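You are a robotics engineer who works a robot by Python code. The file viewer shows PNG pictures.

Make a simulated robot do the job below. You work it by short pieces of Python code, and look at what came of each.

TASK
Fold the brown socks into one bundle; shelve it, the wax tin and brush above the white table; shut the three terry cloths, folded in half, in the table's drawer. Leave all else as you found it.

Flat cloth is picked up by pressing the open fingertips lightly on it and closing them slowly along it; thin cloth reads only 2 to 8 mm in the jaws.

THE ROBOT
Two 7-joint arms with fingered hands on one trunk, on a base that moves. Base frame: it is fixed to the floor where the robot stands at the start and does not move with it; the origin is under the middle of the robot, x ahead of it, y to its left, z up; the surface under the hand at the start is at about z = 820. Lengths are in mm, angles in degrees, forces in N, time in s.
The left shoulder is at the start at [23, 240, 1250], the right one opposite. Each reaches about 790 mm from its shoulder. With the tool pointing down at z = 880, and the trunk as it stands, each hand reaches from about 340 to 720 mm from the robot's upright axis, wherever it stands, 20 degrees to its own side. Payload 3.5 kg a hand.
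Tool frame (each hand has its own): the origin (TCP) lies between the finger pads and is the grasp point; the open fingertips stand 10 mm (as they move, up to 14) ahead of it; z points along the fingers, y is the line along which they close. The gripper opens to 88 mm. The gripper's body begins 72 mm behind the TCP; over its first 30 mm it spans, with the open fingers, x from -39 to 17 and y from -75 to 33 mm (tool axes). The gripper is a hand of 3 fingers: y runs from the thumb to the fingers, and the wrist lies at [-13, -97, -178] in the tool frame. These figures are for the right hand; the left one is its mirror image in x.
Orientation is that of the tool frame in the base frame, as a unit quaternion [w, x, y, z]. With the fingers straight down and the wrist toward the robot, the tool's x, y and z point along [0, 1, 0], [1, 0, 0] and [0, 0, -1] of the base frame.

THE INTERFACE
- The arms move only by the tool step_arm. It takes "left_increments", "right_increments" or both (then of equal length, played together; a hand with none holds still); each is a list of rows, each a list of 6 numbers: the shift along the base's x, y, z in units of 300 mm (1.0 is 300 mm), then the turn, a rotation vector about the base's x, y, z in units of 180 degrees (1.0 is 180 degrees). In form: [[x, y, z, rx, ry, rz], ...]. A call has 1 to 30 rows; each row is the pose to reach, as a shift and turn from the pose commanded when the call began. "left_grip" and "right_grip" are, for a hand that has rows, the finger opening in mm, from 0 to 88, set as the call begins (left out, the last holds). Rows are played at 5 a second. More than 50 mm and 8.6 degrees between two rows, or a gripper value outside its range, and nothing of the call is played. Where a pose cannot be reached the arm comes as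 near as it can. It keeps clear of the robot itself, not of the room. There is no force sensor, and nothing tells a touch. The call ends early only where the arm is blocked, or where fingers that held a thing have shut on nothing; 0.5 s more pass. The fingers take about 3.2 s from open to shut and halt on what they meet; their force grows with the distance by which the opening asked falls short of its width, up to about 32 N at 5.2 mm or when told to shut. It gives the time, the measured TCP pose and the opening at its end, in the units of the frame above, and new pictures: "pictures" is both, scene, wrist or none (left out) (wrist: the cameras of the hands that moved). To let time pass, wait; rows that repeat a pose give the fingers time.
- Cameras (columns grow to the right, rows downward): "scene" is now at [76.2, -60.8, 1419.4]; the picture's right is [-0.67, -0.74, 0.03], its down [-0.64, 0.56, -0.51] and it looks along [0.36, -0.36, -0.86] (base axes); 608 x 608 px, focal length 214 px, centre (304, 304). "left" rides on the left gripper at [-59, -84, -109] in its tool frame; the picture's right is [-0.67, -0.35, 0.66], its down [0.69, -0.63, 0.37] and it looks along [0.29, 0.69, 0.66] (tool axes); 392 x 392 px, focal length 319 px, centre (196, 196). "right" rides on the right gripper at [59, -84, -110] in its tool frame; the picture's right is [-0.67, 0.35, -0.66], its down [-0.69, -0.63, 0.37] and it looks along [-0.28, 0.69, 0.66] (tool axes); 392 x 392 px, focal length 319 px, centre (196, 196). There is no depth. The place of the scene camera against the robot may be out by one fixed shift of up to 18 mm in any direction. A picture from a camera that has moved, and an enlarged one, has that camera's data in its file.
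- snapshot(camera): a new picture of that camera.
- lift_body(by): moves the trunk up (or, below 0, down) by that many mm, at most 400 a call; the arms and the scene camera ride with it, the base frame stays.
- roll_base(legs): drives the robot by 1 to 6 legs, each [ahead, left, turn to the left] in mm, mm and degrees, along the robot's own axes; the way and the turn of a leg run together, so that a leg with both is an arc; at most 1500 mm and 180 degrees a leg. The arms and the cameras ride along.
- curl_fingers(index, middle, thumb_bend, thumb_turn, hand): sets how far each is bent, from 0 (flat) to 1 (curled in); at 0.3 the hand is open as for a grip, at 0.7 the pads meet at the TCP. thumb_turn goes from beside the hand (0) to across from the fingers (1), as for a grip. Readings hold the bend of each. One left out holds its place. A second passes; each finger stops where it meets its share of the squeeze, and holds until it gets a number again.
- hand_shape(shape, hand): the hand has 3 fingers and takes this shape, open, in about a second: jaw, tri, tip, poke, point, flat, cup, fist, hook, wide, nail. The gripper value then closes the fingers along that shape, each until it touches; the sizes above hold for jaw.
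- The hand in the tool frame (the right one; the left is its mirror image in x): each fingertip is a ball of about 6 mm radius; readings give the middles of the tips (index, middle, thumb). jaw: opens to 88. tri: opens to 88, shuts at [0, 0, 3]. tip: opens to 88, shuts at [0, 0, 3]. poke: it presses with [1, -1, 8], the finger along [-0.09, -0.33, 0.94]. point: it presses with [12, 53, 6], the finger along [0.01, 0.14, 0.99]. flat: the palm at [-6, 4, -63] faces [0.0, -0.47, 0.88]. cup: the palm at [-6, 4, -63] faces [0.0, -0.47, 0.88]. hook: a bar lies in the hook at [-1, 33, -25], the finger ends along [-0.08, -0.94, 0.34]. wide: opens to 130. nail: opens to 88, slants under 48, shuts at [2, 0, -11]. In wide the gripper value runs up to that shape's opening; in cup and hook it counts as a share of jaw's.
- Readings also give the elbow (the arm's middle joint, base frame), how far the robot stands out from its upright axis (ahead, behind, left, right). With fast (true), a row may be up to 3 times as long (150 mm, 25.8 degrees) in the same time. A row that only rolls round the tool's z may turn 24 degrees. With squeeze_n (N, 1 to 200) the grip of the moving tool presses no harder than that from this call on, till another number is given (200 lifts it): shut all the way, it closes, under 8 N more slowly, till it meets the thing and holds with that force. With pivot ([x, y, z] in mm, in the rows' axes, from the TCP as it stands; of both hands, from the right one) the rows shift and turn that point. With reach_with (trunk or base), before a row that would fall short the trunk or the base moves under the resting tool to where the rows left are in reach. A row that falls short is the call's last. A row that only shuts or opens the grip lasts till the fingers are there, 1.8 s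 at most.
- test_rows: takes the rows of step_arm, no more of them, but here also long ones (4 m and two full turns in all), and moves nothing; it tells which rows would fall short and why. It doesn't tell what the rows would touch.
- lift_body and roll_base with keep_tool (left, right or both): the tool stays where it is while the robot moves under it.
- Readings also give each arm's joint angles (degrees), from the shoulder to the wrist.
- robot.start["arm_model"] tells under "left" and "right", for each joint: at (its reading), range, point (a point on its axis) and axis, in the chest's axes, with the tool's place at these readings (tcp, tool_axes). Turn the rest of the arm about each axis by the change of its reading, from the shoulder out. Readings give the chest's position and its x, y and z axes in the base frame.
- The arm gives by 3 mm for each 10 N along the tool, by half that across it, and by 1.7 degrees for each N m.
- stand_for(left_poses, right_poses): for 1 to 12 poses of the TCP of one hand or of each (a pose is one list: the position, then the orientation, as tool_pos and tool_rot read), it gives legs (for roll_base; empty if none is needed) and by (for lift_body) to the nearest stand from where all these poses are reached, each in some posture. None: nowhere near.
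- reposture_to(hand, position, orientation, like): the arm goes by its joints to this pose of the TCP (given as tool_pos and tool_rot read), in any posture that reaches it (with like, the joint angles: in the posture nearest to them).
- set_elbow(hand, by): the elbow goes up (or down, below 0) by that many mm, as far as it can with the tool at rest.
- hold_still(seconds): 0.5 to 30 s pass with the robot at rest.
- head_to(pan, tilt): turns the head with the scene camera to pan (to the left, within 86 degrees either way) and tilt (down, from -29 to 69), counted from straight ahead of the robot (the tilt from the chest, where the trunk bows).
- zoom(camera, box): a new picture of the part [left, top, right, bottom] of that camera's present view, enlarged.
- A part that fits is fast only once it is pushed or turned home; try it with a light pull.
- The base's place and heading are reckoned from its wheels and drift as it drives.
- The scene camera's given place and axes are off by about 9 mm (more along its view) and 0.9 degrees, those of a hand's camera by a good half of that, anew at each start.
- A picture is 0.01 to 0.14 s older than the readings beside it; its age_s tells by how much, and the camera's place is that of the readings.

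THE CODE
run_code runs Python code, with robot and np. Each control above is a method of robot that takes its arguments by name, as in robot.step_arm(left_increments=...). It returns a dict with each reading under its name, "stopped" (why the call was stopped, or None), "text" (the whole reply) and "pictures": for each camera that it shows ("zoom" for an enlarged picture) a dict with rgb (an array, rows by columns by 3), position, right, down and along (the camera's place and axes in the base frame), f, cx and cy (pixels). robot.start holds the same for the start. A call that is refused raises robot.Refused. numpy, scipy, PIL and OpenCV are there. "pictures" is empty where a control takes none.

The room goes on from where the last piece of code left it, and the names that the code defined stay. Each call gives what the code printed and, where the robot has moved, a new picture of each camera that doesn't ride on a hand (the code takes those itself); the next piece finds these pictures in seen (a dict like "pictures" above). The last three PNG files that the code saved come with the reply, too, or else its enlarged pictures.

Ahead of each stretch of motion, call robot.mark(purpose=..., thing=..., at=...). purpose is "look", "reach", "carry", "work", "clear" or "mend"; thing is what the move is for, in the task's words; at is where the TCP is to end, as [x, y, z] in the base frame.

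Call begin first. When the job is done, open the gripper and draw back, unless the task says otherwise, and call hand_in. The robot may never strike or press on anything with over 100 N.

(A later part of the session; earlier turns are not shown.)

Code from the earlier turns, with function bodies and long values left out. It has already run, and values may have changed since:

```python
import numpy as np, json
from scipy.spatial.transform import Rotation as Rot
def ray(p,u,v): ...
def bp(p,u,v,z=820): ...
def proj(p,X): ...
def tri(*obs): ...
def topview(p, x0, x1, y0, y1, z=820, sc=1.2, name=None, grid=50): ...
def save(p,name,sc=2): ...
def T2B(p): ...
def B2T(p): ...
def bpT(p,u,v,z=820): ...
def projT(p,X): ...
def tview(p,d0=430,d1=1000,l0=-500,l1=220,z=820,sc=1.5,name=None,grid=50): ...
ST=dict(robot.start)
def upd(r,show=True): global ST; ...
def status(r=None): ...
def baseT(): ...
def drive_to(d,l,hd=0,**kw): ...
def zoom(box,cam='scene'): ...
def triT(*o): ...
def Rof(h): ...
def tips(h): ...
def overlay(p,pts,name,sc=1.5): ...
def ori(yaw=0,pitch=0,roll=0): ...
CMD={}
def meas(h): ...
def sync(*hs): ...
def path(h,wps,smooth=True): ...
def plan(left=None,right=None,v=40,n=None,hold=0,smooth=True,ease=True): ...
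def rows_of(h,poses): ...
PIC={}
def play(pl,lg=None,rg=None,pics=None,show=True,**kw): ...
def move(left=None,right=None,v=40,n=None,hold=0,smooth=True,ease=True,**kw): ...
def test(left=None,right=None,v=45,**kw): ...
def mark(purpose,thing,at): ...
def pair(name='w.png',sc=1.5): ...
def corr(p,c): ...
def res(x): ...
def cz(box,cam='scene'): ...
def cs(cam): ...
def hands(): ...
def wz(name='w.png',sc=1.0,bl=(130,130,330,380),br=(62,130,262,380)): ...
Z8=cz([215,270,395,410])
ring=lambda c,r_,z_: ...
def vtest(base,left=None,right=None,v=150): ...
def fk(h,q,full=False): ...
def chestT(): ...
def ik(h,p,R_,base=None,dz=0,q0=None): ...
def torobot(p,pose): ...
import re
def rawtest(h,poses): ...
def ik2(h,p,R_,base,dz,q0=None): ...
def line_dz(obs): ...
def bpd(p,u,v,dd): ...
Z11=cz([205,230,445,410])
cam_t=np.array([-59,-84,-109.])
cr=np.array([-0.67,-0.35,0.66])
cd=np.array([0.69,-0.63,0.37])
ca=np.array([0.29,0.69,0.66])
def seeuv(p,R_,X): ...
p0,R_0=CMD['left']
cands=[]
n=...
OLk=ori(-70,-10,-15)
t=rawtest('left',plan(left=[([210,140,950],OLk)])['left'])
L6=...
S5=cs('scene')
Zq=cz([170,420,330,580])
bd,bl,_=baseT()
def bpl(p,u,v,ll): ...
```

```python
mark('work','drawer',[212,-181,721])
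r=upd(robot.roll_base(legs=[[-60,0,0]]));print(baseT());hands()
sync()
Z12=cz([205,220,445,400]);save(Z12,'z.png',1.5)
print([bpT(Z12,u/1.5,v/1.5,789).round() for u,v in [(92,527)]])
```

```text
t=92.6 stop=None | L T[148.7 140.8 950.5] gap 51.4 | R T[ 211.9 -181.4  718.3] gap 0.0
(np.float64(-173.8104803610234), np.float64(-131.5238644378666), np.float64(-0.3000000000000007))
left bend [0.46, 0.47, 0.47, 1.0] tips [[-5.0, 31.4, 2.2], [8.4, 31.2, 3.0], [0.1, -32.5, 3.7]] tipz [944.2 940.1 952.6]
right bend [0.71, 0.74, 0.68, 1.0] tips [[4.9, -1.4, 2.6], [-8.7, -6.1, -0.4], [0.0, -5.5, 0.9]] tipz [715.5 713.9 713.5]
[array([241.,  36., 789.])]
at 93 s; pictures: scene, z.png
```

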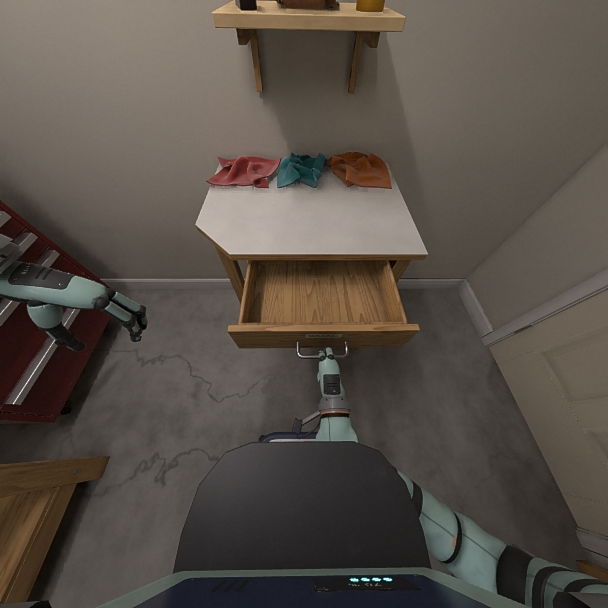

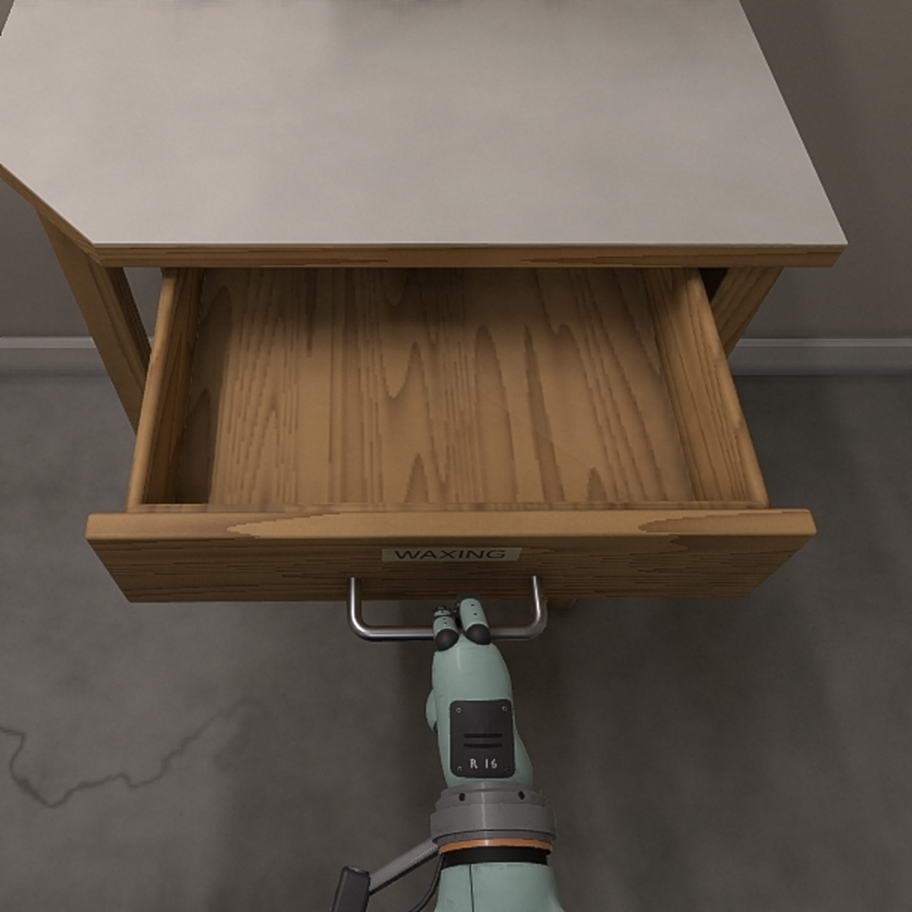

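```python
for base in [(25,70)]:
  for yaw in (0,15,30):
    for pit in (5,10,15):
        print(base,yaw,pit,ik('left',[797,168,834],ori(-yaw,pit),base,q0=[70,30,-40,50,60,-70,50])[:2],ik('right',[778,-2,834],ori(yaw,pit),base,q0=[70,30,-40,50,60,-70,50])[:2])
print([ (bpT(S5,u,v,817)-[bd,bl,0]).round() for u,v in [(255,441),(228,452),(199,484),(182,533),(175,570)]])
```

```text
(25, 70) 0 5 (0.0, [86, 17, -44, 32, 52, -63, 51]) (0.0, [83, 18, -44, 43, 50, -69, 59])
(25, 70) 0 10 (0.0, [82, 20, -45, 42, 45, -62, 58]) (0.0, [79, 20, -44, 50, 44, -68, 64])
(25, 70) 0 15 (0.0, [78, 22, -45, 49, 38, -61, 63]) (0.0, [76, 21, -44, 56, 36, -66, 68])
(25, 70) 15 5 (0.0, [85, 19, -40, 31, 62, -57, 26]) (0.0, [81, 21, -42, 43, 60, -62, 36])
(25, 70) 15 10 (0.0, [81, 22, -42, 42, 57, -54, 32]) (0.0, [78, 23, -43, 51, 54, -59, 40])
(25, 70) 15 15 (0.0, [77, 25, -43, 49, 51, -50, 37]) (0.0, [75, 25, -43, 56, 48, -55, 44])
(25, 70) 30 5 (1.1, [91, 14, -30, 12, 76, -54, -11]) (0.0, [82, 19, -35, 36, 72, -60, 7])
(25, 70) 30 10 (0.0, [82, 20, -33, 32, 73, -53, -1]) (0.0, [78, 23, -37, 44, 70, -55, 10])
(25, 70) 30 15 (0.0, [77, 23, -35, 41, 71, -48, 1]) (0.0, [75, 25, -38, 50, 67, -49, 12])
[array([200.,  75., 817.]), array([185., 116., 817.]), array([146., 152., 817.]), array([ 95., 162., 817.]), array([ 61., 161., 817.])]
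at 93 s; pictures: none, as the robot has not moved
```

```python
mark('clear','drawer handle',[195,-195,800])
r=move(right=[[211,-181,720]],n=1,rg=34,show=False)
OLc=ori(-15,8);ORc=ori(15,8)
r=move(right=[([201,-181,738],ori(0,38)),([196,-190,785],ori(3,24)),([230,-210,880],ori(10,12)),([450,-225,930],ORc)],left=[([300,80,950],ori(-45,0,-5)),([450,-25,930],OLc)],v=40,lg=34)
mark('reach','red terry cloth',[780,85,880])
r=drive_to(24,70);sync()
Z13=cz([235,150,375,260]);save(Z13,'z.png',1.6);L7=cs('left');R7=cs('right');PIC['left']=L7;PIC['right']=R7;pair()
```

```text
t=95.3 stop=None | L T[309.1  75.1 949.6] gap 33.6 | R T[ 205.7 -199.1  831.4] gap 35.1
   left err [-140.9  100.1   19.6] rot 29.7 elbow [  65.  374. 1092.] q [64, 83, -40, 121, 110, -70, 33]
   right err [-244.3   25.9  -98.6] rot 13.9 elbow [-141. -317.  782.] q [0, -7, -37, 144, -2, -99, 41]
t=97.3 stop=None | L T[503.7 281.  951.3] gap 33.6 | R T[403.    5.8 831.9] gap 35.1
base T [26.9 73.5  0.3]
at 97 s; pictures: scene, z.png, w.png
```

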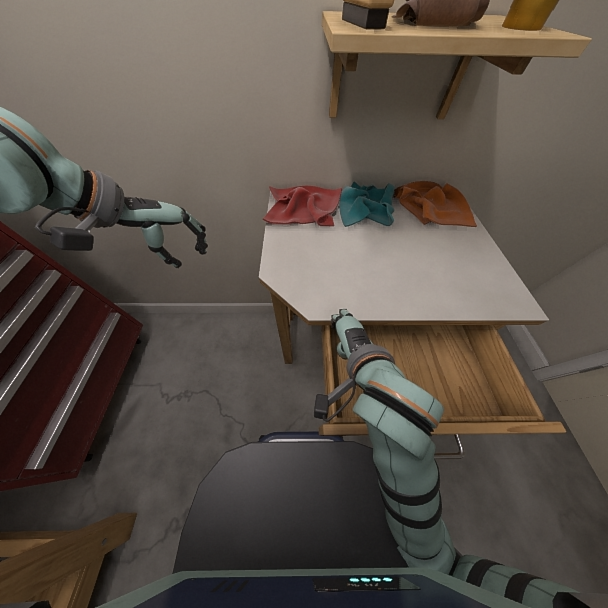

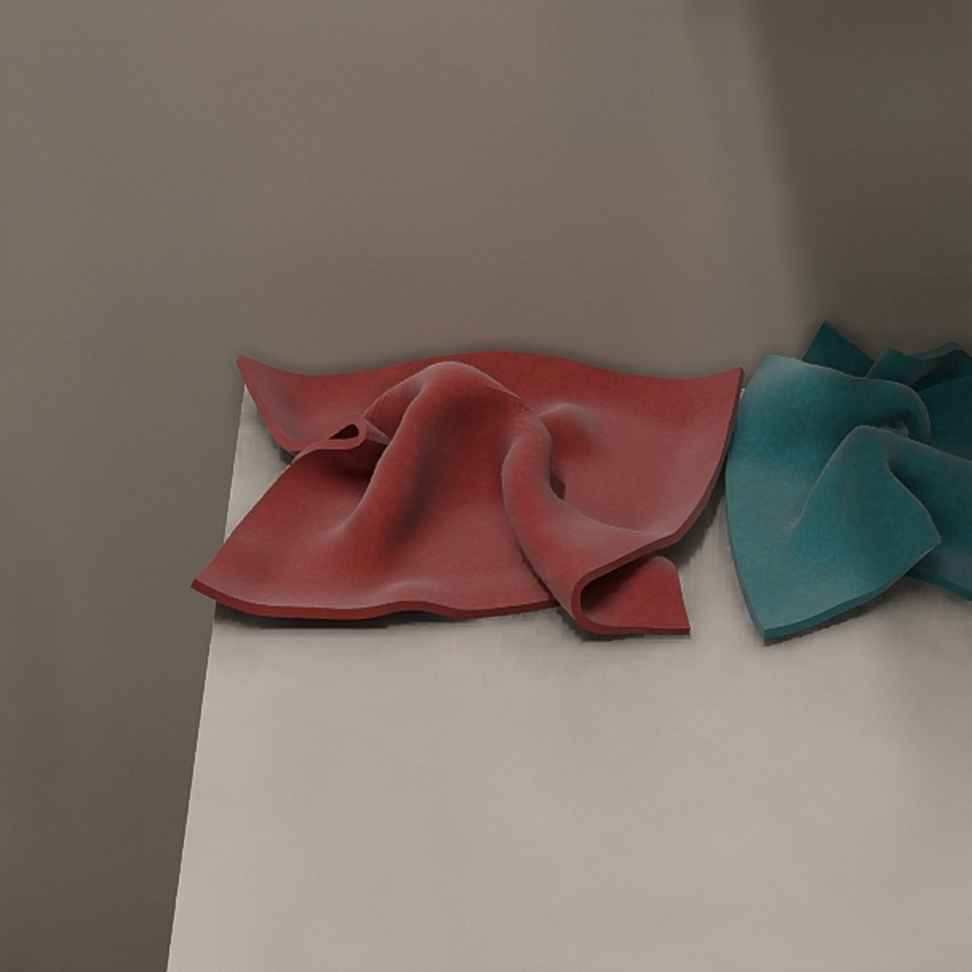

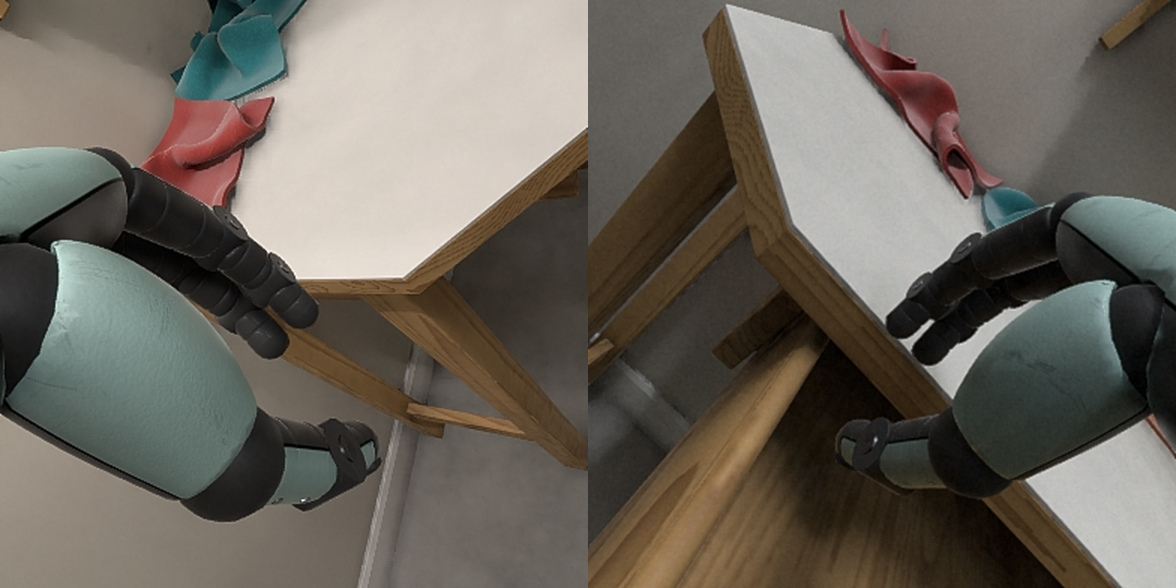

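```python
class Short(Exception): pass
def check(pl):
    N=len(next(iter(pl.values())));st=max(1,int(np.ceil(N/30)))
    t=robot.test_rows(**{h+'_increments':rows_of(h,ps[::-1][::st][::-1]) for h,ps in pl.items()})['text']
    if not t.startswith('every'): raise Short('\n'.join(l for l in t.split('\n') if 'fingertips at' not in l))
def move(left=None,right=None,v=40,n=None,hold=0,smooth=True,ease=True,chk=True,**kw):
    pl=plan(left,right,v,n,hold,smooth,ease)
    if chk: check(pl)
    r=play(pl,**kw)
    bad=[h for h in pl if np.linalg.norm(meas(h)[0]-pl[h][-1][0])>14]
    if bad or r['stopped']:
        sync(*pl.keys()); raise Short(str(bad)+r['text'][:400])
    return r
S6=cs('scene')
print('table corners',bpT(S6,259,277,821.5),bpT(S6,309,321,821.5),bpT(S6,548,320,821.5),'| left cam',bpT(L7,404/1.5,278/1.5,821.5),'| right cam',bpT(R7,(726-588)/1.5,5/1.5,821.5),bpT(R7,(795-588)/1.5,225/1.5,821.5))
print('drawer',bpT(S6,320,433,789),bpT(S6,565,431,789))
print('red L',triT((Z13,193/1.6,583/1.6),(R7,(842-588)/1.5,11/1.5)),triT((Z13,193/1.6,583/1.6),(Z8,2/1.5,300/1.5)))
print('red R',triT((Z13,690/1.6,631/1.6),(L7,274/1.5,97/1.5)),triT((Z13,690/1.6,631/1.6),(R7,(968-588)/1.5,196/1.5)))
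print('loop',triT((Z13,578/1.6,590/1.6),(R7,(945-588)/1.5,150/1.5)))
print('teal L',triT((Z13,765/1.6,638/1.6),(L7,286/1.5,70/1.5)))
tview(Z13,name='top.png',z=825,d0=680,d1=1000,l0=-150,l1=250,sc=2.5);
```

```text
table corners [562.21 183.8  821.5 ] [441.09  61.25 821.5 ] [ 448.57 -461.96  821.5 ] | left cam [560.11 187.79 821.5 ] | right cam [554.29 177.47 821.5 ] [441.41  63.15 821.5 ]
drawer [234.38  42.19 789.  ] [ 240.19 -397.71  789.  ]
red L (array([766.3, 192.6, 838.4]), 1.7) (array([778.4, 192.1, 822.3]), 7.8)
red R (array([755.2, -15.3, 823.2]), 1.4) (array([754.9, -14. , 825.3]), 1.0)
loop (array([770.7,  33.6, 833.1]), 1.2)
teal L (array([749. , -46.1, 825.2]), 1.1)
at 97 s; pictures: top.png
```

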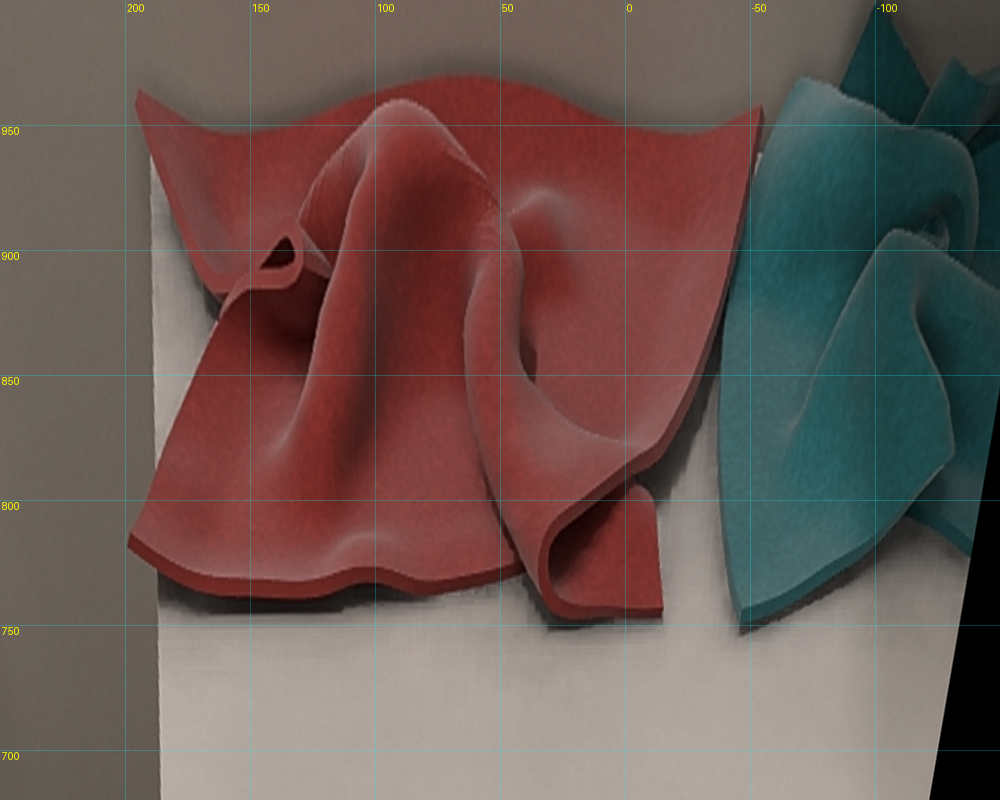

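```python
mark('reach','red terry cloth',[752,-12,880])
r=move(left=[([620,230,935],ori(-28,5)),([762,172,880],OLc)],right=[[415,3,880],[560,-6,915],([748,-12,880],ORc)],v=38)
L8=cs('left');R8=cs('right');PIC['left']=L8;PIC['right']=R8;pair(sc=1.8);Z14=cz([245,160,365,250]);save(Z14,'z.png',1.5)
```

```text
Traceback (most recent call last):
  File "code58", line 3, in <module>
    r=move(left=[([620,230,935],ori(-28,5)),([762,172,880],OLc)],right=[[415,3,880],[560,-6,915],([748,-12,880],ORc)],v=38)
  File "code57", line 9, in move
    if chk: check(pl)
            ~~~~~^^^^
  File "code57", line 6, in check
    if not t.startswith('every'): raise Short('\n'.join(l for l in t.split('\n') if 'fingertips at' not in l))
                                  ^^^^^^^^^^^^^^^^^^^^^^^^^^^^^^^^^^^^^^^^^^^^^^^^^^^^^^^^^^^^^^^^^^^^^^^^^^^^
Short: right hand would fall short: row 1, 2, 3, 4, 5 (row 1: the arm would meet the robot's body; short by 29.0 mm and 1.0 degrees; another posture of the arm reaches the last pose; with reach_with the robot looks for a place from which the rows are in reach)
at 97 s; pictures: scene
```

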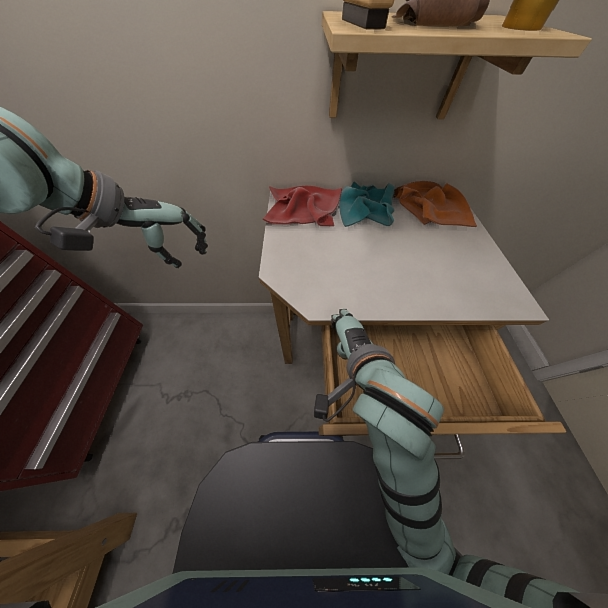

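```python
print(meas('right')[0],ST['right_joint angles'],B2T(ST['right_elbow']),tips('right')[:,2])
for name,W in dict(a=[([412,8,852],ori(5,8)),([460,5,868],ori(5,0)),[580,-4,895],([748,-12,880],ORc)],
                   b=[([410,30,852],ori(0,10)),([460,35,868],ori(0,5)),[580,10,895],([748,-12,880],ORc)],
                   c=[([415,6,845],ori(0,10)),([450,6,855],ori(0,6)),([520,4,868],ori(3,5)),[620,-4,890],([748,-12,880],ORc)]).items():
    try: check(plan(right=W,v=30));print(name,'ok')
    except Short as e: print(name,e)
```

```text
[402.99   5.8  831.9 ] [0.0, -6.6, -37.2, 144.4, -1.7, -98.5, 41.0] [  58.94 -114.48  782.  ] [835.84 836.64 822.15]
a right hand would fall short: row 1, 2, 3, 4, 5, 6, 7, 8, 9, 10, 11, 12, 13, 14, 15, 16 (row 1: the arm would meet the robot's body; short by 6.0 mm and 3.0 degrees; another posture of the arm reaches the last pose; with reach_with the robot looks for a place from which the rows are in reach)
b right hand would fall short: row 1, 2, 3, 4, 5, 6, 7, 8, 9, 10, 11, 12, 13, 14, 15, 16 (row 1: the arm would meet the robot's body; short by 9.0 mm and 2.0 degrees; another posture of the arm reaches the last pose; with reach_with the robot looks for a place from which the rows are in reach)
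c right hand would fall short: row 2, 3, 4, 5, 6, 7, 8, 9, 10, 11, 12, 13, 14, 15, 16 (row 2: the arm would meet the robot's body; short by 8.0 mm and 6.0 degrees; another posture of the arm reaches the last pose; with reach_with the robot looks for a place from which the rows are in reach)
at 97 s; pictures: scene
```

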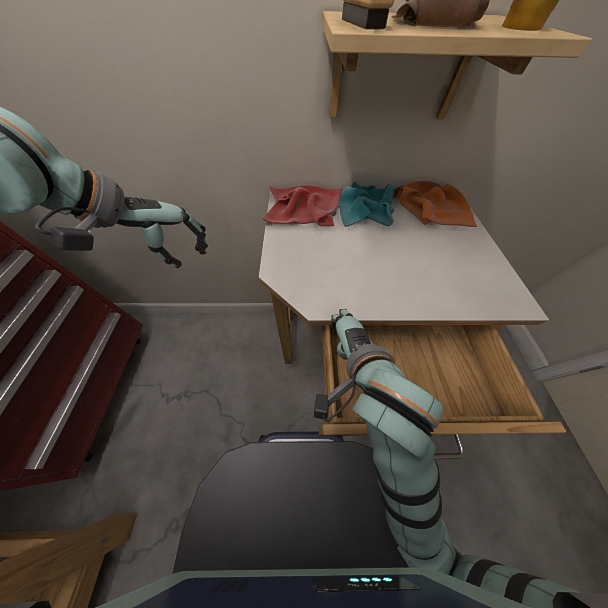

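```python
mark('mend','right elbow',[403,6,832])
r=upd(robot.set_elbow(hand='right',by=130));print(r['text'][:200]);print(ST['right_joint angles'],B2T(ST['right_elbow']));sync()
```

```text
t=98.0 stop=None | L T[505.4 282.6 949.8] gap 33.6 | R T[404.5   7.2 831.2] gap 35.1
time: 98.0
left_tool_pos: [573.1, 82.7, 949.8]
left_tool_rot: [0.012, 0.973, 0.228, -0.037]
left_finger_gap: 33.6
left_shape: jaw
left_bend: [0.55, 0.55, 0.55, 1.0]
left_fingertips: [[-5.7, 23.0, 2.8]
[0.1, -6.7, -37.1, 144.2, -1.7, -98.5, 41.0] [  59.52 -113.19  782.  ]
at 98 s; pictures: scene
```

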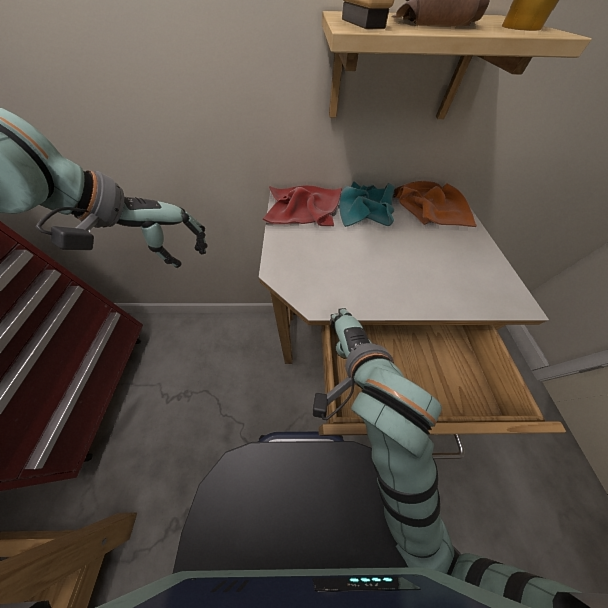

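```python
print(r['text'][-700:])
opts=dict(
 a=[([410,-20,845],ori(25,10)),([430,-40,865],ori(40,8)),([520,-40,885],ori(35,5)),([748,-12,880],ORc)],
 b=[([405,-30,835],ori(5,12)),([410,-70,850],ori(10,10)),([480,-70,880],ori(12,5)),([748,-12,880],ORc)],
 c=[([412,5,845],ori(3,22)),([440,0,865],ori(3,25)),([520,-10,885],ori(5,22)),([748,-12,880],ORc)],
 d=[([412,5,845],ori(20,14,15)),([440,0,865],ori(30,12,20)),([520,-10,885],ori(25,10,10)),([748,-12,880],ORc)],
 e=[([412,0,845],ori(3,15)),([440,-10,860],ori(3,12)),([520,-20,870],ori(5,12)),([748,-12,880],ORc)],
 f=[([412,0,845],ori(25,5)),([440,-10,860],ori(40,-5)),([520,-20,880],ori(35,0)),([748,-12,880],ORc)],
 g=[([412,-15,845],ori(5,5,-10)),([440,-40,860],ori(10,0,-15)),([520,-40,880],ori(15,0,-5)),([748,-12,880],ORc)])
for name,W in opts.items():
    try: check(plan(right=W,v=30));print(name,'ok')
    except Short as e: print(name,str(e)[:230])
```

```text
9.0, 1092.0]
right_tool_pos: [380.2, -138.2, 831.2]
right_tool_rot: [0.128, 0.78, 0.605, 0.098]
right_finger_gap: 35.1
right_shape: jaw
right_bend: [0.55, 0.55, 0.54, 1.0]
right_fingertips: [[5.3, 23.2, 3.7], [-8.8, 23.4, 2.9], [1.3, -24.8, 1.9]]
right_joint angles: [0.1, -6.7, -37.1, 144.2, -1.7, -98.5, 41.0]
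right_elbow: [15.0, -127.0, 782.0]
right hand out of reach, approached as far as the arm can: row 1
trunk travel left (down, up): [-166.0, 289.0]
robot x, y, heading: [51.2, 58.9, -20.7]
stands out: [530.0, 260.0, 570.0, 300.0]
chest position: [86.1, 47.7, 1084.4]
chest axes: [[0.9128, -0.3437, -0.2206], [0.3522, 0.9359, -0.0009], [0.2068, -0.0769, 0.9754]]
head pan, tilt: [-0.1, 45.1]
a right hand would fall short: row 1, 2, 3, 4, 5, 6, 7, 8, 9, 10, 11, 12 (row 1: the arm would meet the robot's body; short by 4.0 mm and 3.0 degrees; another posture of the arm reaches the last pose; with reach_with the robot looks
b right hand would fall short: row 1, 2, 3, 4, 5, 6, 7, 8, 9 (row 1: the arm would meet the robot's body; short by 18.0 mm and 3.0 degrees; another posture of the arm reaches the last pose; with reach_with the robot looks for a plac
c right hand would fall short: row 1, 2 (row 1: the arm would meet the robot's body; short by 10.0 mm and 3.0 degrees; another posture of the arm reaches the last pose; with reach_with the robot looks for a place from which the rows
d right hand would fall short: row 1, 2, 3, 4, 5, 6, 7, 8, 9, 10, 11, 12 (row 1: joint 4 at its end (1 is at the shoulder); short by 0.0 mm and 3.0 degrees; another posture of the arm reaches the last pose; with reach_with the robot
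e right hand would fall short: row 1, 2, 3, 4 (row 1: the arm would meet the robot's body; short by 10.0 mm and 3.0 degrees; another posture of the arm reaches the last pose; with reach_with the robot looks for a place from which th
f right hand would fall short: row 1, 2, 3, 4, 5, 6, 7, 8, 9, 10, 11, 12, 13 (row 1: the arm would meet the robot's body; short by 2.0 mm and 3.0 degrees; another posture of the arm reaches the last pose; with reach_with the robot l
g right hand would fall short: row 2, 3, 4, 5, 6, 7, 8, 9, 10, 11, 12, 13, 14, 15, 16, 17, 18 (row 2: the arm would meet the robot's body; short by 5.0 mm and 5.0 degrees; another posture of the arm reaches the last pose; with reach
at 98 s; pictures: scene
```

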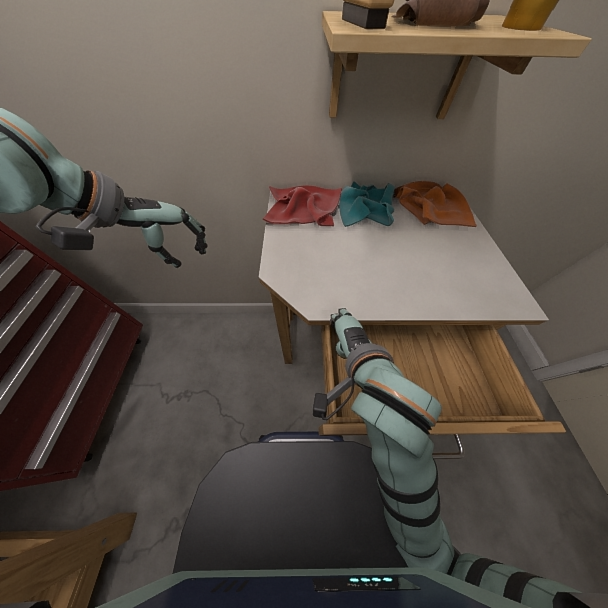

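```python
p0,R_0=CMD['right'];good=[]
for dd,dl,dzz in [(35,0,22),(40,0,25),(30,20,22),(30,-20,22),(20,0,15),(10,30,10),(0,0,-30),(10,-30,-20),(-10,-20,-40)]:
    for dp,dy,dr in [(0,0,0),(8,0,0),(-8,0,0),(5,6,0),(5,-6,0),(0,0,8),(0,0,-8)]:
        R_=(Rot.from_euler('z',dy,degrees=True)*Rot.from_euler('y',-dp,degrees=True)*Rot.from_euler('x',dr,degrees=True)).as_matrix()@R_0
        t=rawtest('right',[(p0+[dd,dl,dzz],R_)])
        m=re.search(r'\(row (\d+): ([^;]*); short by ([\d.]+) mm and ([\d.]+)',t)
        print((dd,dl,dzz),(dp,dy,dr),'OK' if t.startswith('every') else m.groups()[1:])
```

```text
(35, 0, 22) (0, 0, 0) OK
(35, 0, 22) (8, 0, 0) OK
(35, 0, 22) (-8, 0, 0) ("the arm would meet the robot's body", '38.0', '7.0')
(35, 0, 22) (5, 6, 0) OK
(35, 0, 22) (5, -6, 0) OK
(35, 0, 22) (0, 0, 8) OK
(35, 0, 22) (0, 0, -8) ("the arm would meet the robot's body", '19.0', '4.0')
(40, 0, 25) (0, 0, 0) ("the arm would meet the robot's body", '22.0', '0.0')
(40, 0, 25) (8, 0, 0) OK
(40, 0, 25) (-8, 0, 0) ("the arm would meet the robot's body", '43.0', '7.0')
(40, 0, 25) (5, 6, 0) OK
(40, 0, 25) (5, -6, 0) OK
(40, 0, 25) (0, 0, 8) OK
(40, 0, 25) (0, 0, -8) ("the arm would meet the robot's body", '32.0', '6.0')
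(30, 20, 22) (0, 0, 0) ("the arm would meet the robot's body", '21.0', '0.0')
(30, 20, 22) (8, 0, 0) OK
(30, 20, 22) (-8, 0, 0) ("the arm would meet the robot's body", '38.0', '7.0')
(30, 20, 22) (5, 6, 0) OK
(30, 20, 22) (5, -6, 0) OK
(30, 20, 22) (0, 0, 8) OK
(30, 20, 22) (0, 0, -8) ("the arm would meet the robot's body", '30.0', '6.0')
(30, -20, 22) (0, 0, 0) ("the arm would meet the robot's body", '42.0', '0.0')
(30, -20, 22) (8, 0, 0) ("the arm would meet the robot's body", '42.0', '8.0')
(30, -20, 22) (-8, 0, 0) ("the arm would meet the robot's body", '42.0', '8.0')
(30, -20, 22) (5, 6, 0) ("the arm would meet the robot's body", '42.0', '8.0')
(30, -20, 22) (5, -6, 0) OK
(30, -20, 22) (0, 0, 8) ("the arm would meet the robot's body", '42.0', '8.0')
(30, -20, 22) (0, 0, -8) OK
(20, 0, 15) (0, 0, 0) OK
(20, 0, 15) (8, 0, 0) OK
(20, 0, 15) (-8, 0, 0) ("the arm would meet the robot's body", '22.0', '7.0')
(20, 0, 15) (5, 6, 0) ("the arm would meet the robot's body", '25.0', '8.0')
(20, 0, 15) (5, -6, 0) OK
(20, 0, 15) (0, 0, 8) ("the arm would meet the robot's body", '25.0', '8.0')
(20, 0, 15) (0, 0, -8) ("the arm would meet the robot's body", '6.0', '2.0')
(10, 30, 10) (0, 0, 0) ("the arm would meet the robot's body", '10.0', '0.0')
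(10, 30, 10) (8, 0, 0) OK
(10, 30, 10) (-8, 0, 0) ("the arm would meet the robot's body", '30.0', '7.0')
(10, 30, 10) (5, 6, 0) OK
(10, 30, 10) (5, -6, 0) OK
(10, 30, 10) (0, 0, 8) OK
(10, 30, 10) (0, 0, -8) ("the arm would meet the robot's body", '19.0', '5.0')
(0, 0, -30) (0, 0, 0) OK
(0, 0, -30) (8, 0, 0) OK
(0, 0, -30) (-8, 0, 0) OK
(0, 0, -30) (5, 6, 0) OK
(0, 0, -30) (5, -6, 0) OK
(0, 0, -30) (0, 0, 8) OK
(0, 0, -30) (0, 0, -8) OK
(10, -30, -20) (0, 0, 0) ("the arm would meet the robot's body", '37.0', '0.0')
(10, -30, -20) (8, 0, 0) ("the arm would meet the robot's body", '37.0', '8.0')
(10, -30, -20) (-8, 0, 0) ("the arm would meet the robot's body", '37.0', '8.0')
(10, -30, -20) (5, 6, 0) ("the arm would meet the robot's body", '37.0', '8.0')
(10, -30, -20) (5, -6, 0) OK
(10, -30, -20) (0, 0, 8) ("the arm would meet the robot's body", '37.0', '8.0')
(10, -30, -20) (0, 0, -8) OK
(-10, -20, -40) (0, 0, 0) OK
(-10, -20, -40) (8, 0, 0) OK
(-10, -20, -40) (-8, 0, 0) OK
(-10, -20, -40) (5, 6, 0) ("the arm would meet the robot's body", '46.0', '8.0')
(-10, -20, -40) (5, -6, 0) OK
(-10, -20, -40) (0, 0, 8) ("the arm would meet the robot's body", '46.0', '8.0')
(-10, -20, -40) (0, 0, -8) OK
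at 98 s; pictures: scene
```

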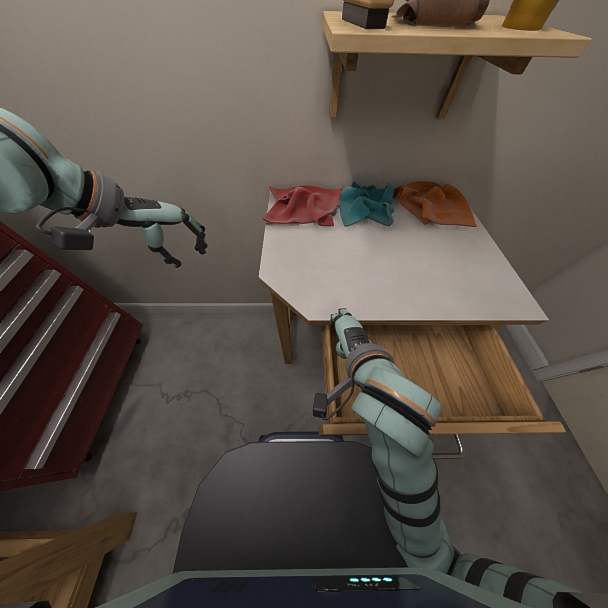

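```python
print(rawtest('right',[CMD['right']]),tips('right').round())
print(rawtest('left',[CMD['left']]),tips('left').round())
mark('reach','red terry cloth',[748,-12,880])
Wr=[([440,7,855],ori(3,21)),([485,5,868],ori(3,26)),([560,-2,882],ori(6,23)),([748,-12,880],ORc)]
Wl=[([620,230,935],ori(-28,5)),([762,172,880],OLc)]
r=move(left=Wl,right=Wr,v=36,ease=False)
L8=cs('left');R8=cs('right');PIC['left']=L8;PIC['right']=R8;pair(sc=1.8);Z14=cz([245,160,365,250]);save(Z14,'z.png',1.5)
```

```text
every row is in reach
right fingertips at the last pose, as now bent (base frame): [[404.0, -139.0, 836.0], [400.0, -152.0, 836.0], [359.0, -132.0, 821.0]] [[ 404. -139.  835.]
 [ 400. -152.  836.]
 [ 358. -131.  822.]]
every row is in reach
left fingertips at the last pose, as now bent (base frame): [[579.0, 59.0, 947.0], [592.0, 65.0, 946.0], [564.0, 103.0, 948.0]] [[578.  59. 948.]
 [591.  66. 946.]
 [563. 103. 948.]]
t=100.9 stop=None | L T[763.8 171.  879.4] gap 33.6 | R T[749.3 -12.2 878.6] gap 35.1
   left err [ 1.8 -1.  -0.6] rot 0.3 elbow [ 410.  377. 1028.] q [84, 34, -54, 61, 68, -65, 48]
   right err [ 1.3 -0.2 -1.4] rot 0.3 elbow [ 389. -173.  943.] q [69, 16, -14, 67, 46, -85, 38]
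at 101 s; pictures: scene, w.png, z.png
```

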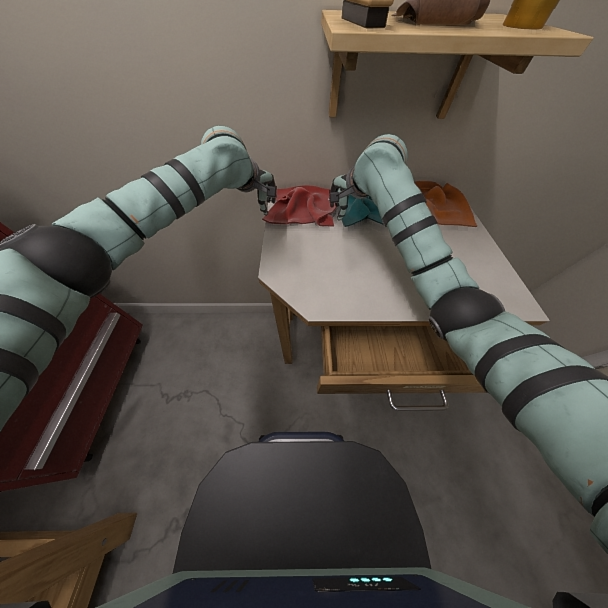

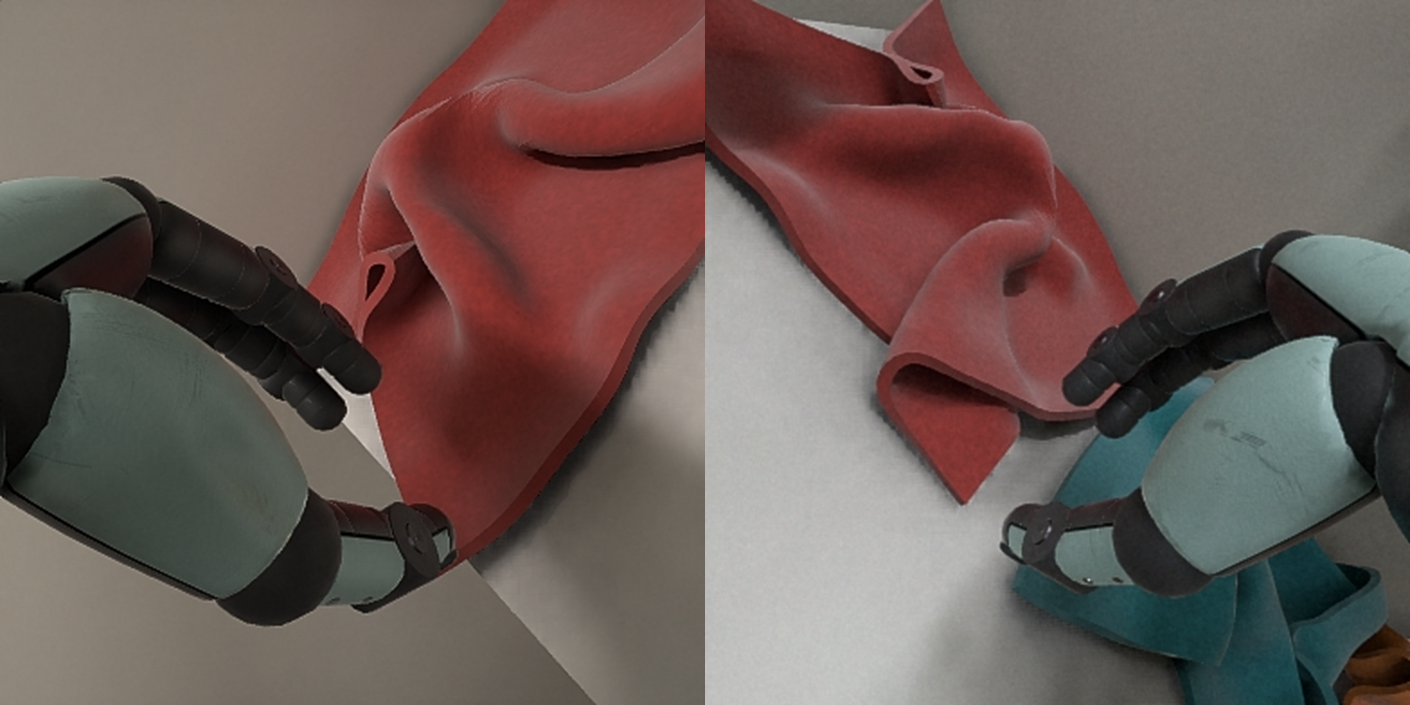

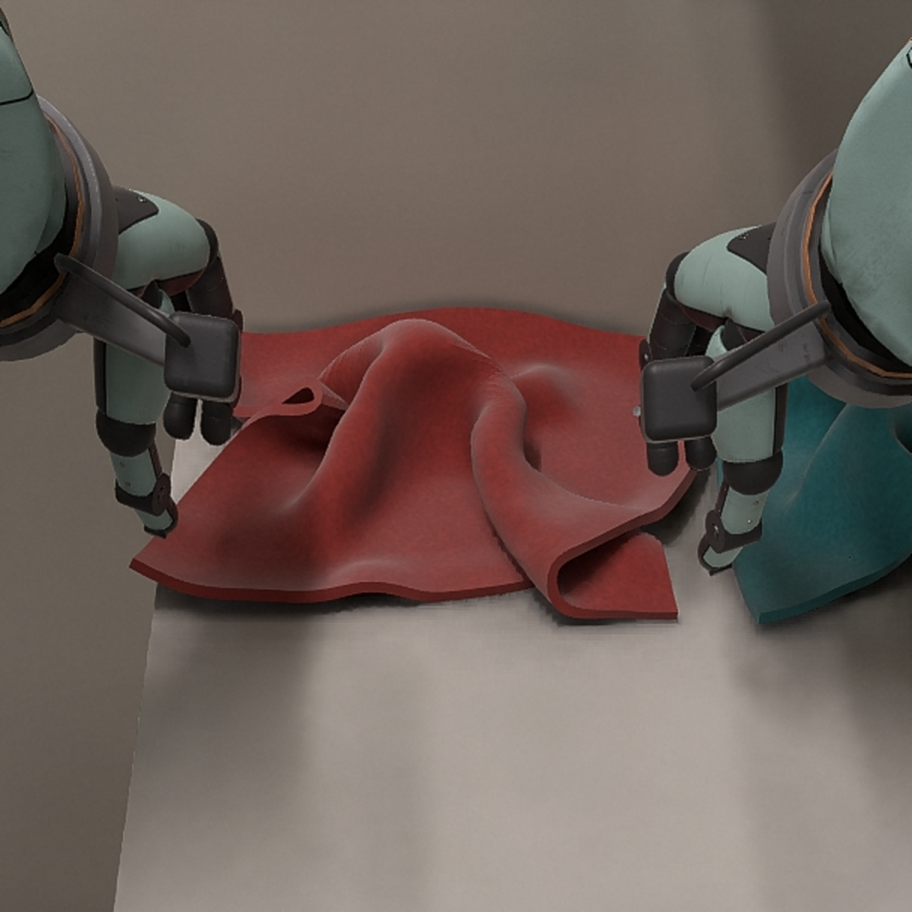

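```python
S7=cs('scene')
print('table corners',bpT(S7,259,277,821.5),bpT(S7,309,321,821.5),bpT(S7,548,320,821.5))
print('drawer',bpT(S7,319,392,789))
print('tip',triT((Z14,677/1.5,614/1.5),(R8,258/1.8,498/1.8)))
print('flap fold',triT((Z14,661/1.5,543/1.5),(R8,313/1.8,422/1.8)))
print('loop top',triT((Z14,560/1.5,556/1.5),(R8,190/1.8,358/1.8)))
print('loop bottom',triT((Z14,570/1.5,612/1.5),(R8,185/1.8,408/1.8)))
print('overhang kink',triT((Z14,650/1.5,515/1.5),(R8,335/1.8,412/1.8)))
print('left edge pts',[bpT(L8,u/1.8,v/1.8,826).round() for u,v in [(470,555),(540,485),(610,395)]],'table edge',bpT(L8,540/1.8,640/1.8,821.5))
print('left corner',triT((Z14,133/1.5,562/1.5),(R7,(842-588)/1.5,11/1.5)))
print('left front edge',line_dz([(L8,520/1.8,500/1.8),(Z14,200/1.5,590/1.5)]))
```

```text
table corners [564.12 183.53 821.5 ] [443.81  61.47 821.5 ] [ 451.47 -460.54  821.5 ]
drawer [305.82  42.02 789.  ]
tip (array([760.8, -12.9, 820.5]), 1.7)
flap fold (array([803.2,  -8.4, 821.8]), 2.5)
loop top (array([729.3,  34.6, 868.8]), 0.5)
loop bottom (array([754.5,  27. , 826. ]), 0.6)
overhang kink (array([790.7,  -4. , 843.4]), 0.7)
left edge pts [array([761., 186., 826.]), array([757., 157., 826.]), array([756., 126., 826.])] table edge [733.31 188.3  821.5 ]
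left corner (array([766. , 192.6, 838.5]), 1.8)
left front edge [751.67 836.61]
at 101 s; pictures: none, as the robot has not moved
```

```python
mark('reach','red terry cloth',[765,-4,832])
r=move(left=[[766,168,850],[767,168,832]],right=[([762,-5,850],ori(8,8)),[765,-4,832]],v=12,rg=24)
hands();wz('w0.png')
r=move(left=[[767,168,832]],right=[[765,-4,832]],n=1,lg=0,rg=0)
hands();wz();save(cz([245,160,365,250]),'z.png',1.5)
```

```text
t=102.6 stop=None | L T[768.  167.7 833.1] gap 33.6 | R T[764.7  -3.3 832.9] gap 25.0
   left err [ 1.  -0.3  1.1] rot 0.4 elbow [ 407.  362. 1008.] q [81, 30, -55, 55, 64, -58, 45]
   right err [-0.3  0.7  0.9] rot 0.2 elbow [ 389. -154.  942.] q [70, 13, -18, 57, 35, -75, 43]
left bend [0.55, 0.55, 0.54, 1.0] tips [[-5.7, 23.0, 2.8], [9.1, 23.0, 3.2], [-0.3, -22.2, 2.0]] tipz [833.4 833.1 828.1]
right bend [0.59, 0.59, 0.59, 1.0] tips [[5.4, 18.1, 2.6], [-10.0, 17.7, 2.8], [0.0, -18.4, 2.3]] tipz [832.9 832.6 828. ]
t=105.8 stop=None | L T[768.7 167.  833.1] gap 0.0 | R T[765.1  -3.6 831.7] gap 0.0
   left err [ 1.7 -1.   1.1] rot 0.3 elbow [ 407.  362. 1007.] q [81, 30, -55, 55, 64, -58, 45]
   right err [ 0.1  0.4 -0.3] rot 0.2 elbow [ 388. -154.  942.] q [70, 13, -18, 57, 35, -75, 43]
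left bend [0.7, 0.72, 0.7, 1.0] tips [[-4.3, 3.5, 3.3], [10.5, -1.4, 2.3], [0.9, -5.8, 3.5]] tipz [830.3 830.6 828.8]
right bend [0.74, 0.75, 0.75, 1.0] tips [[5.3, -4.7, 0.1], [-8.0, -8.4, -1.9], [-2.3, 11.3, -4.4]] tipz [831.  832.4 837.6]
at 106 s; pictures: scene, w0.png, w.png, z.png
```

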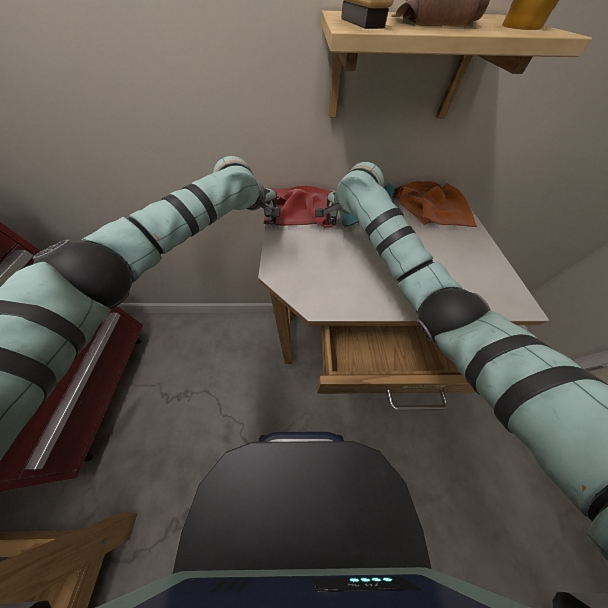

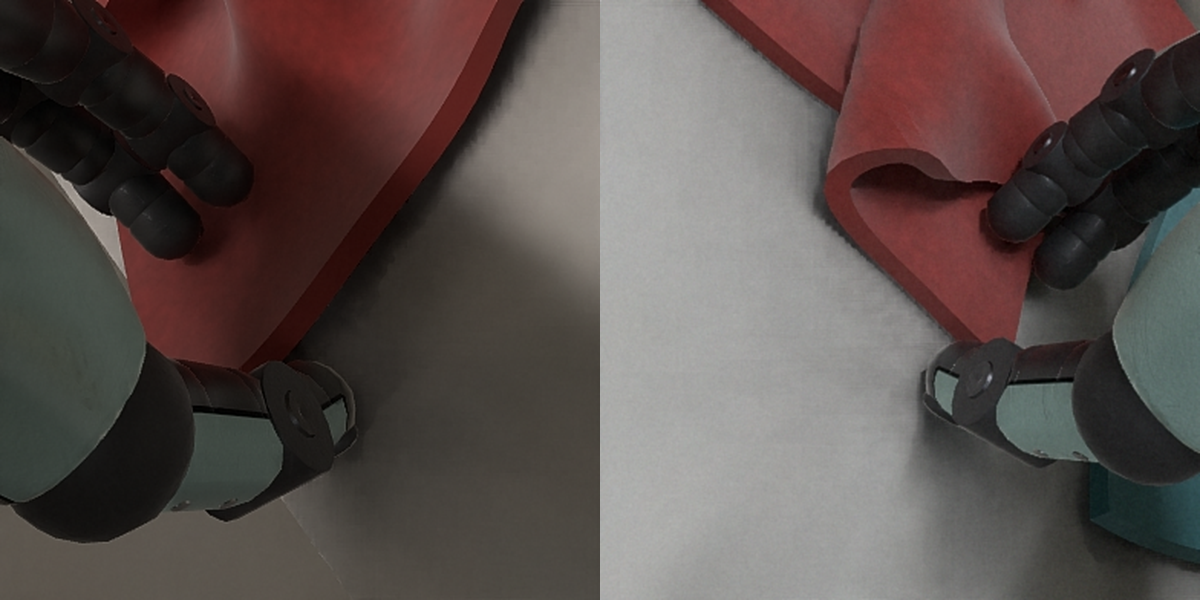

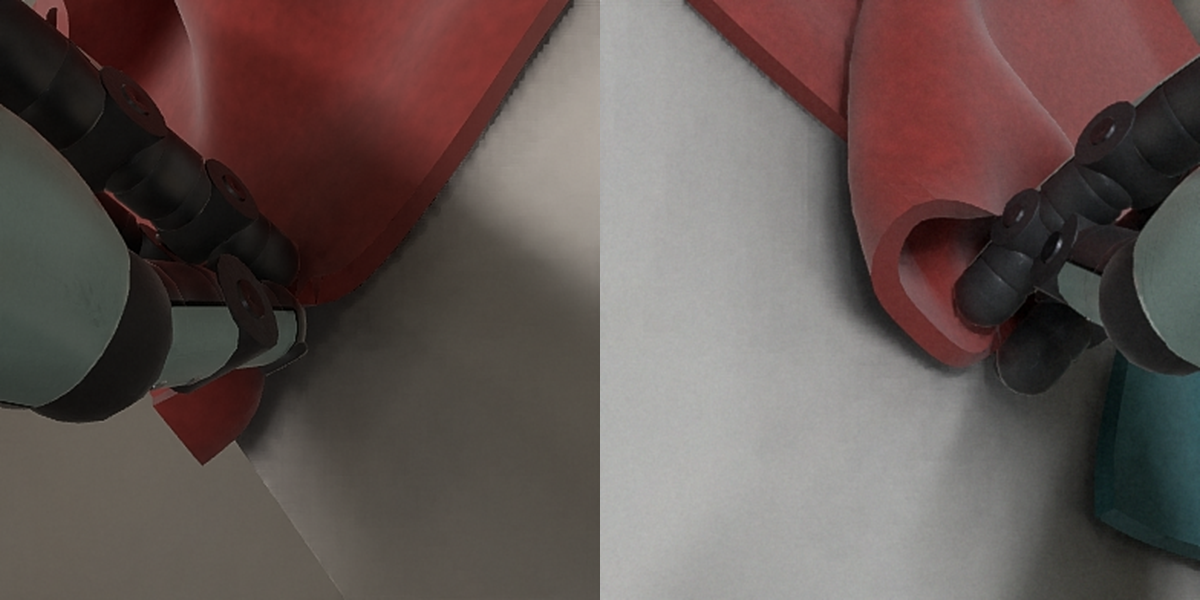

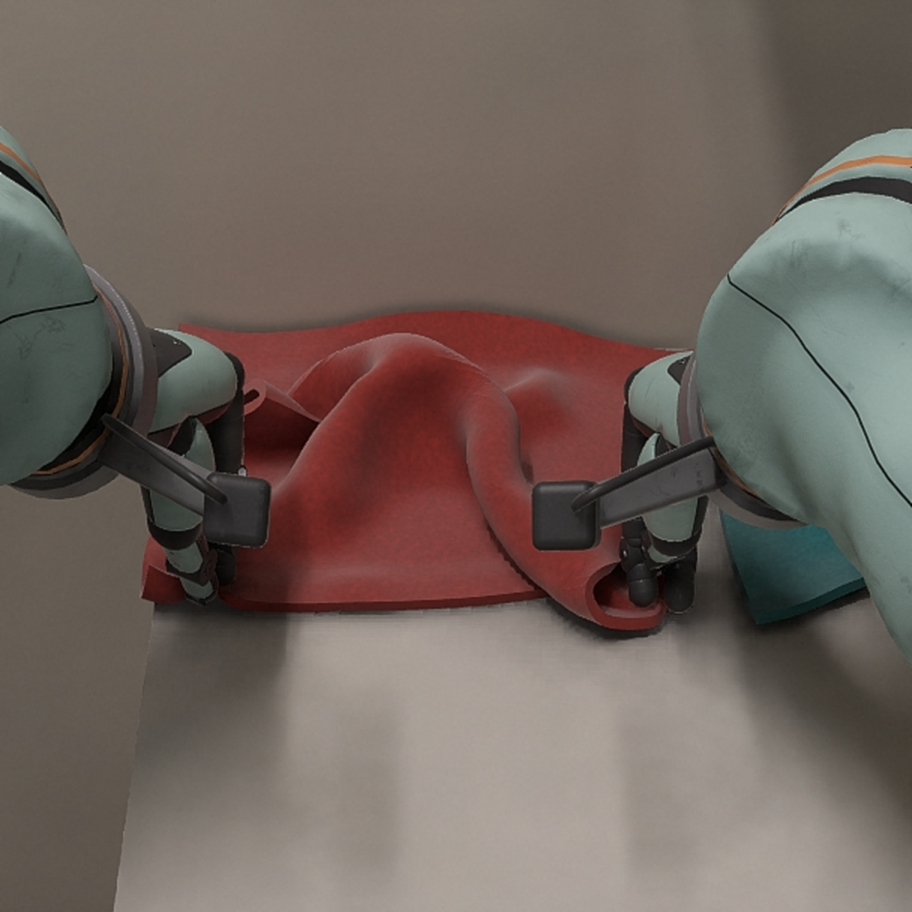

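```python
mark('work','red terry cloth',[745,-15,875])
r=move(left=[[764,168,850],[745,166,875]],right=[[762,-6,850],[745,-15,875]],v=14)
hands();wz();save(cz([245,160,365,250]),'z.png',1.5)
```

```text
t=108.0 stop=None | L T[746.  165.4 875. ] gap 0.0 | R T[745.1 -14.8 874.5] gap 0.0
   left err [ 1.  -0.6  0. ] rot 0.4 elbow [ 405.  388. 1020.] q [81, 35, -53, 68, 66, -68, 54]
   right err [ 0.1  0.2 -0.5] rot 0.2 elbow [ 384. -166.  935.] q [68, 14, -14, 69, 40, -88, 46]
left bend [0.7, 0.72, 0.7, 1.0] tips [[-4.3, 3.5, 3.3], [10.5, -1.4, 2.3], [0.9, -5.8, 3.5]] tipz [872.2 872.6 870.7]
right bend [0.73, 0.74, 0.7, 1.0] tips [[7.6, 1.2, -1.5], [-9.7, -3.8, -1.1], [-1.1, 8.9, -1.5]] tipz [876.2 875.  877.2]
at 108 s; pictures: scene, w.png, z.png
```

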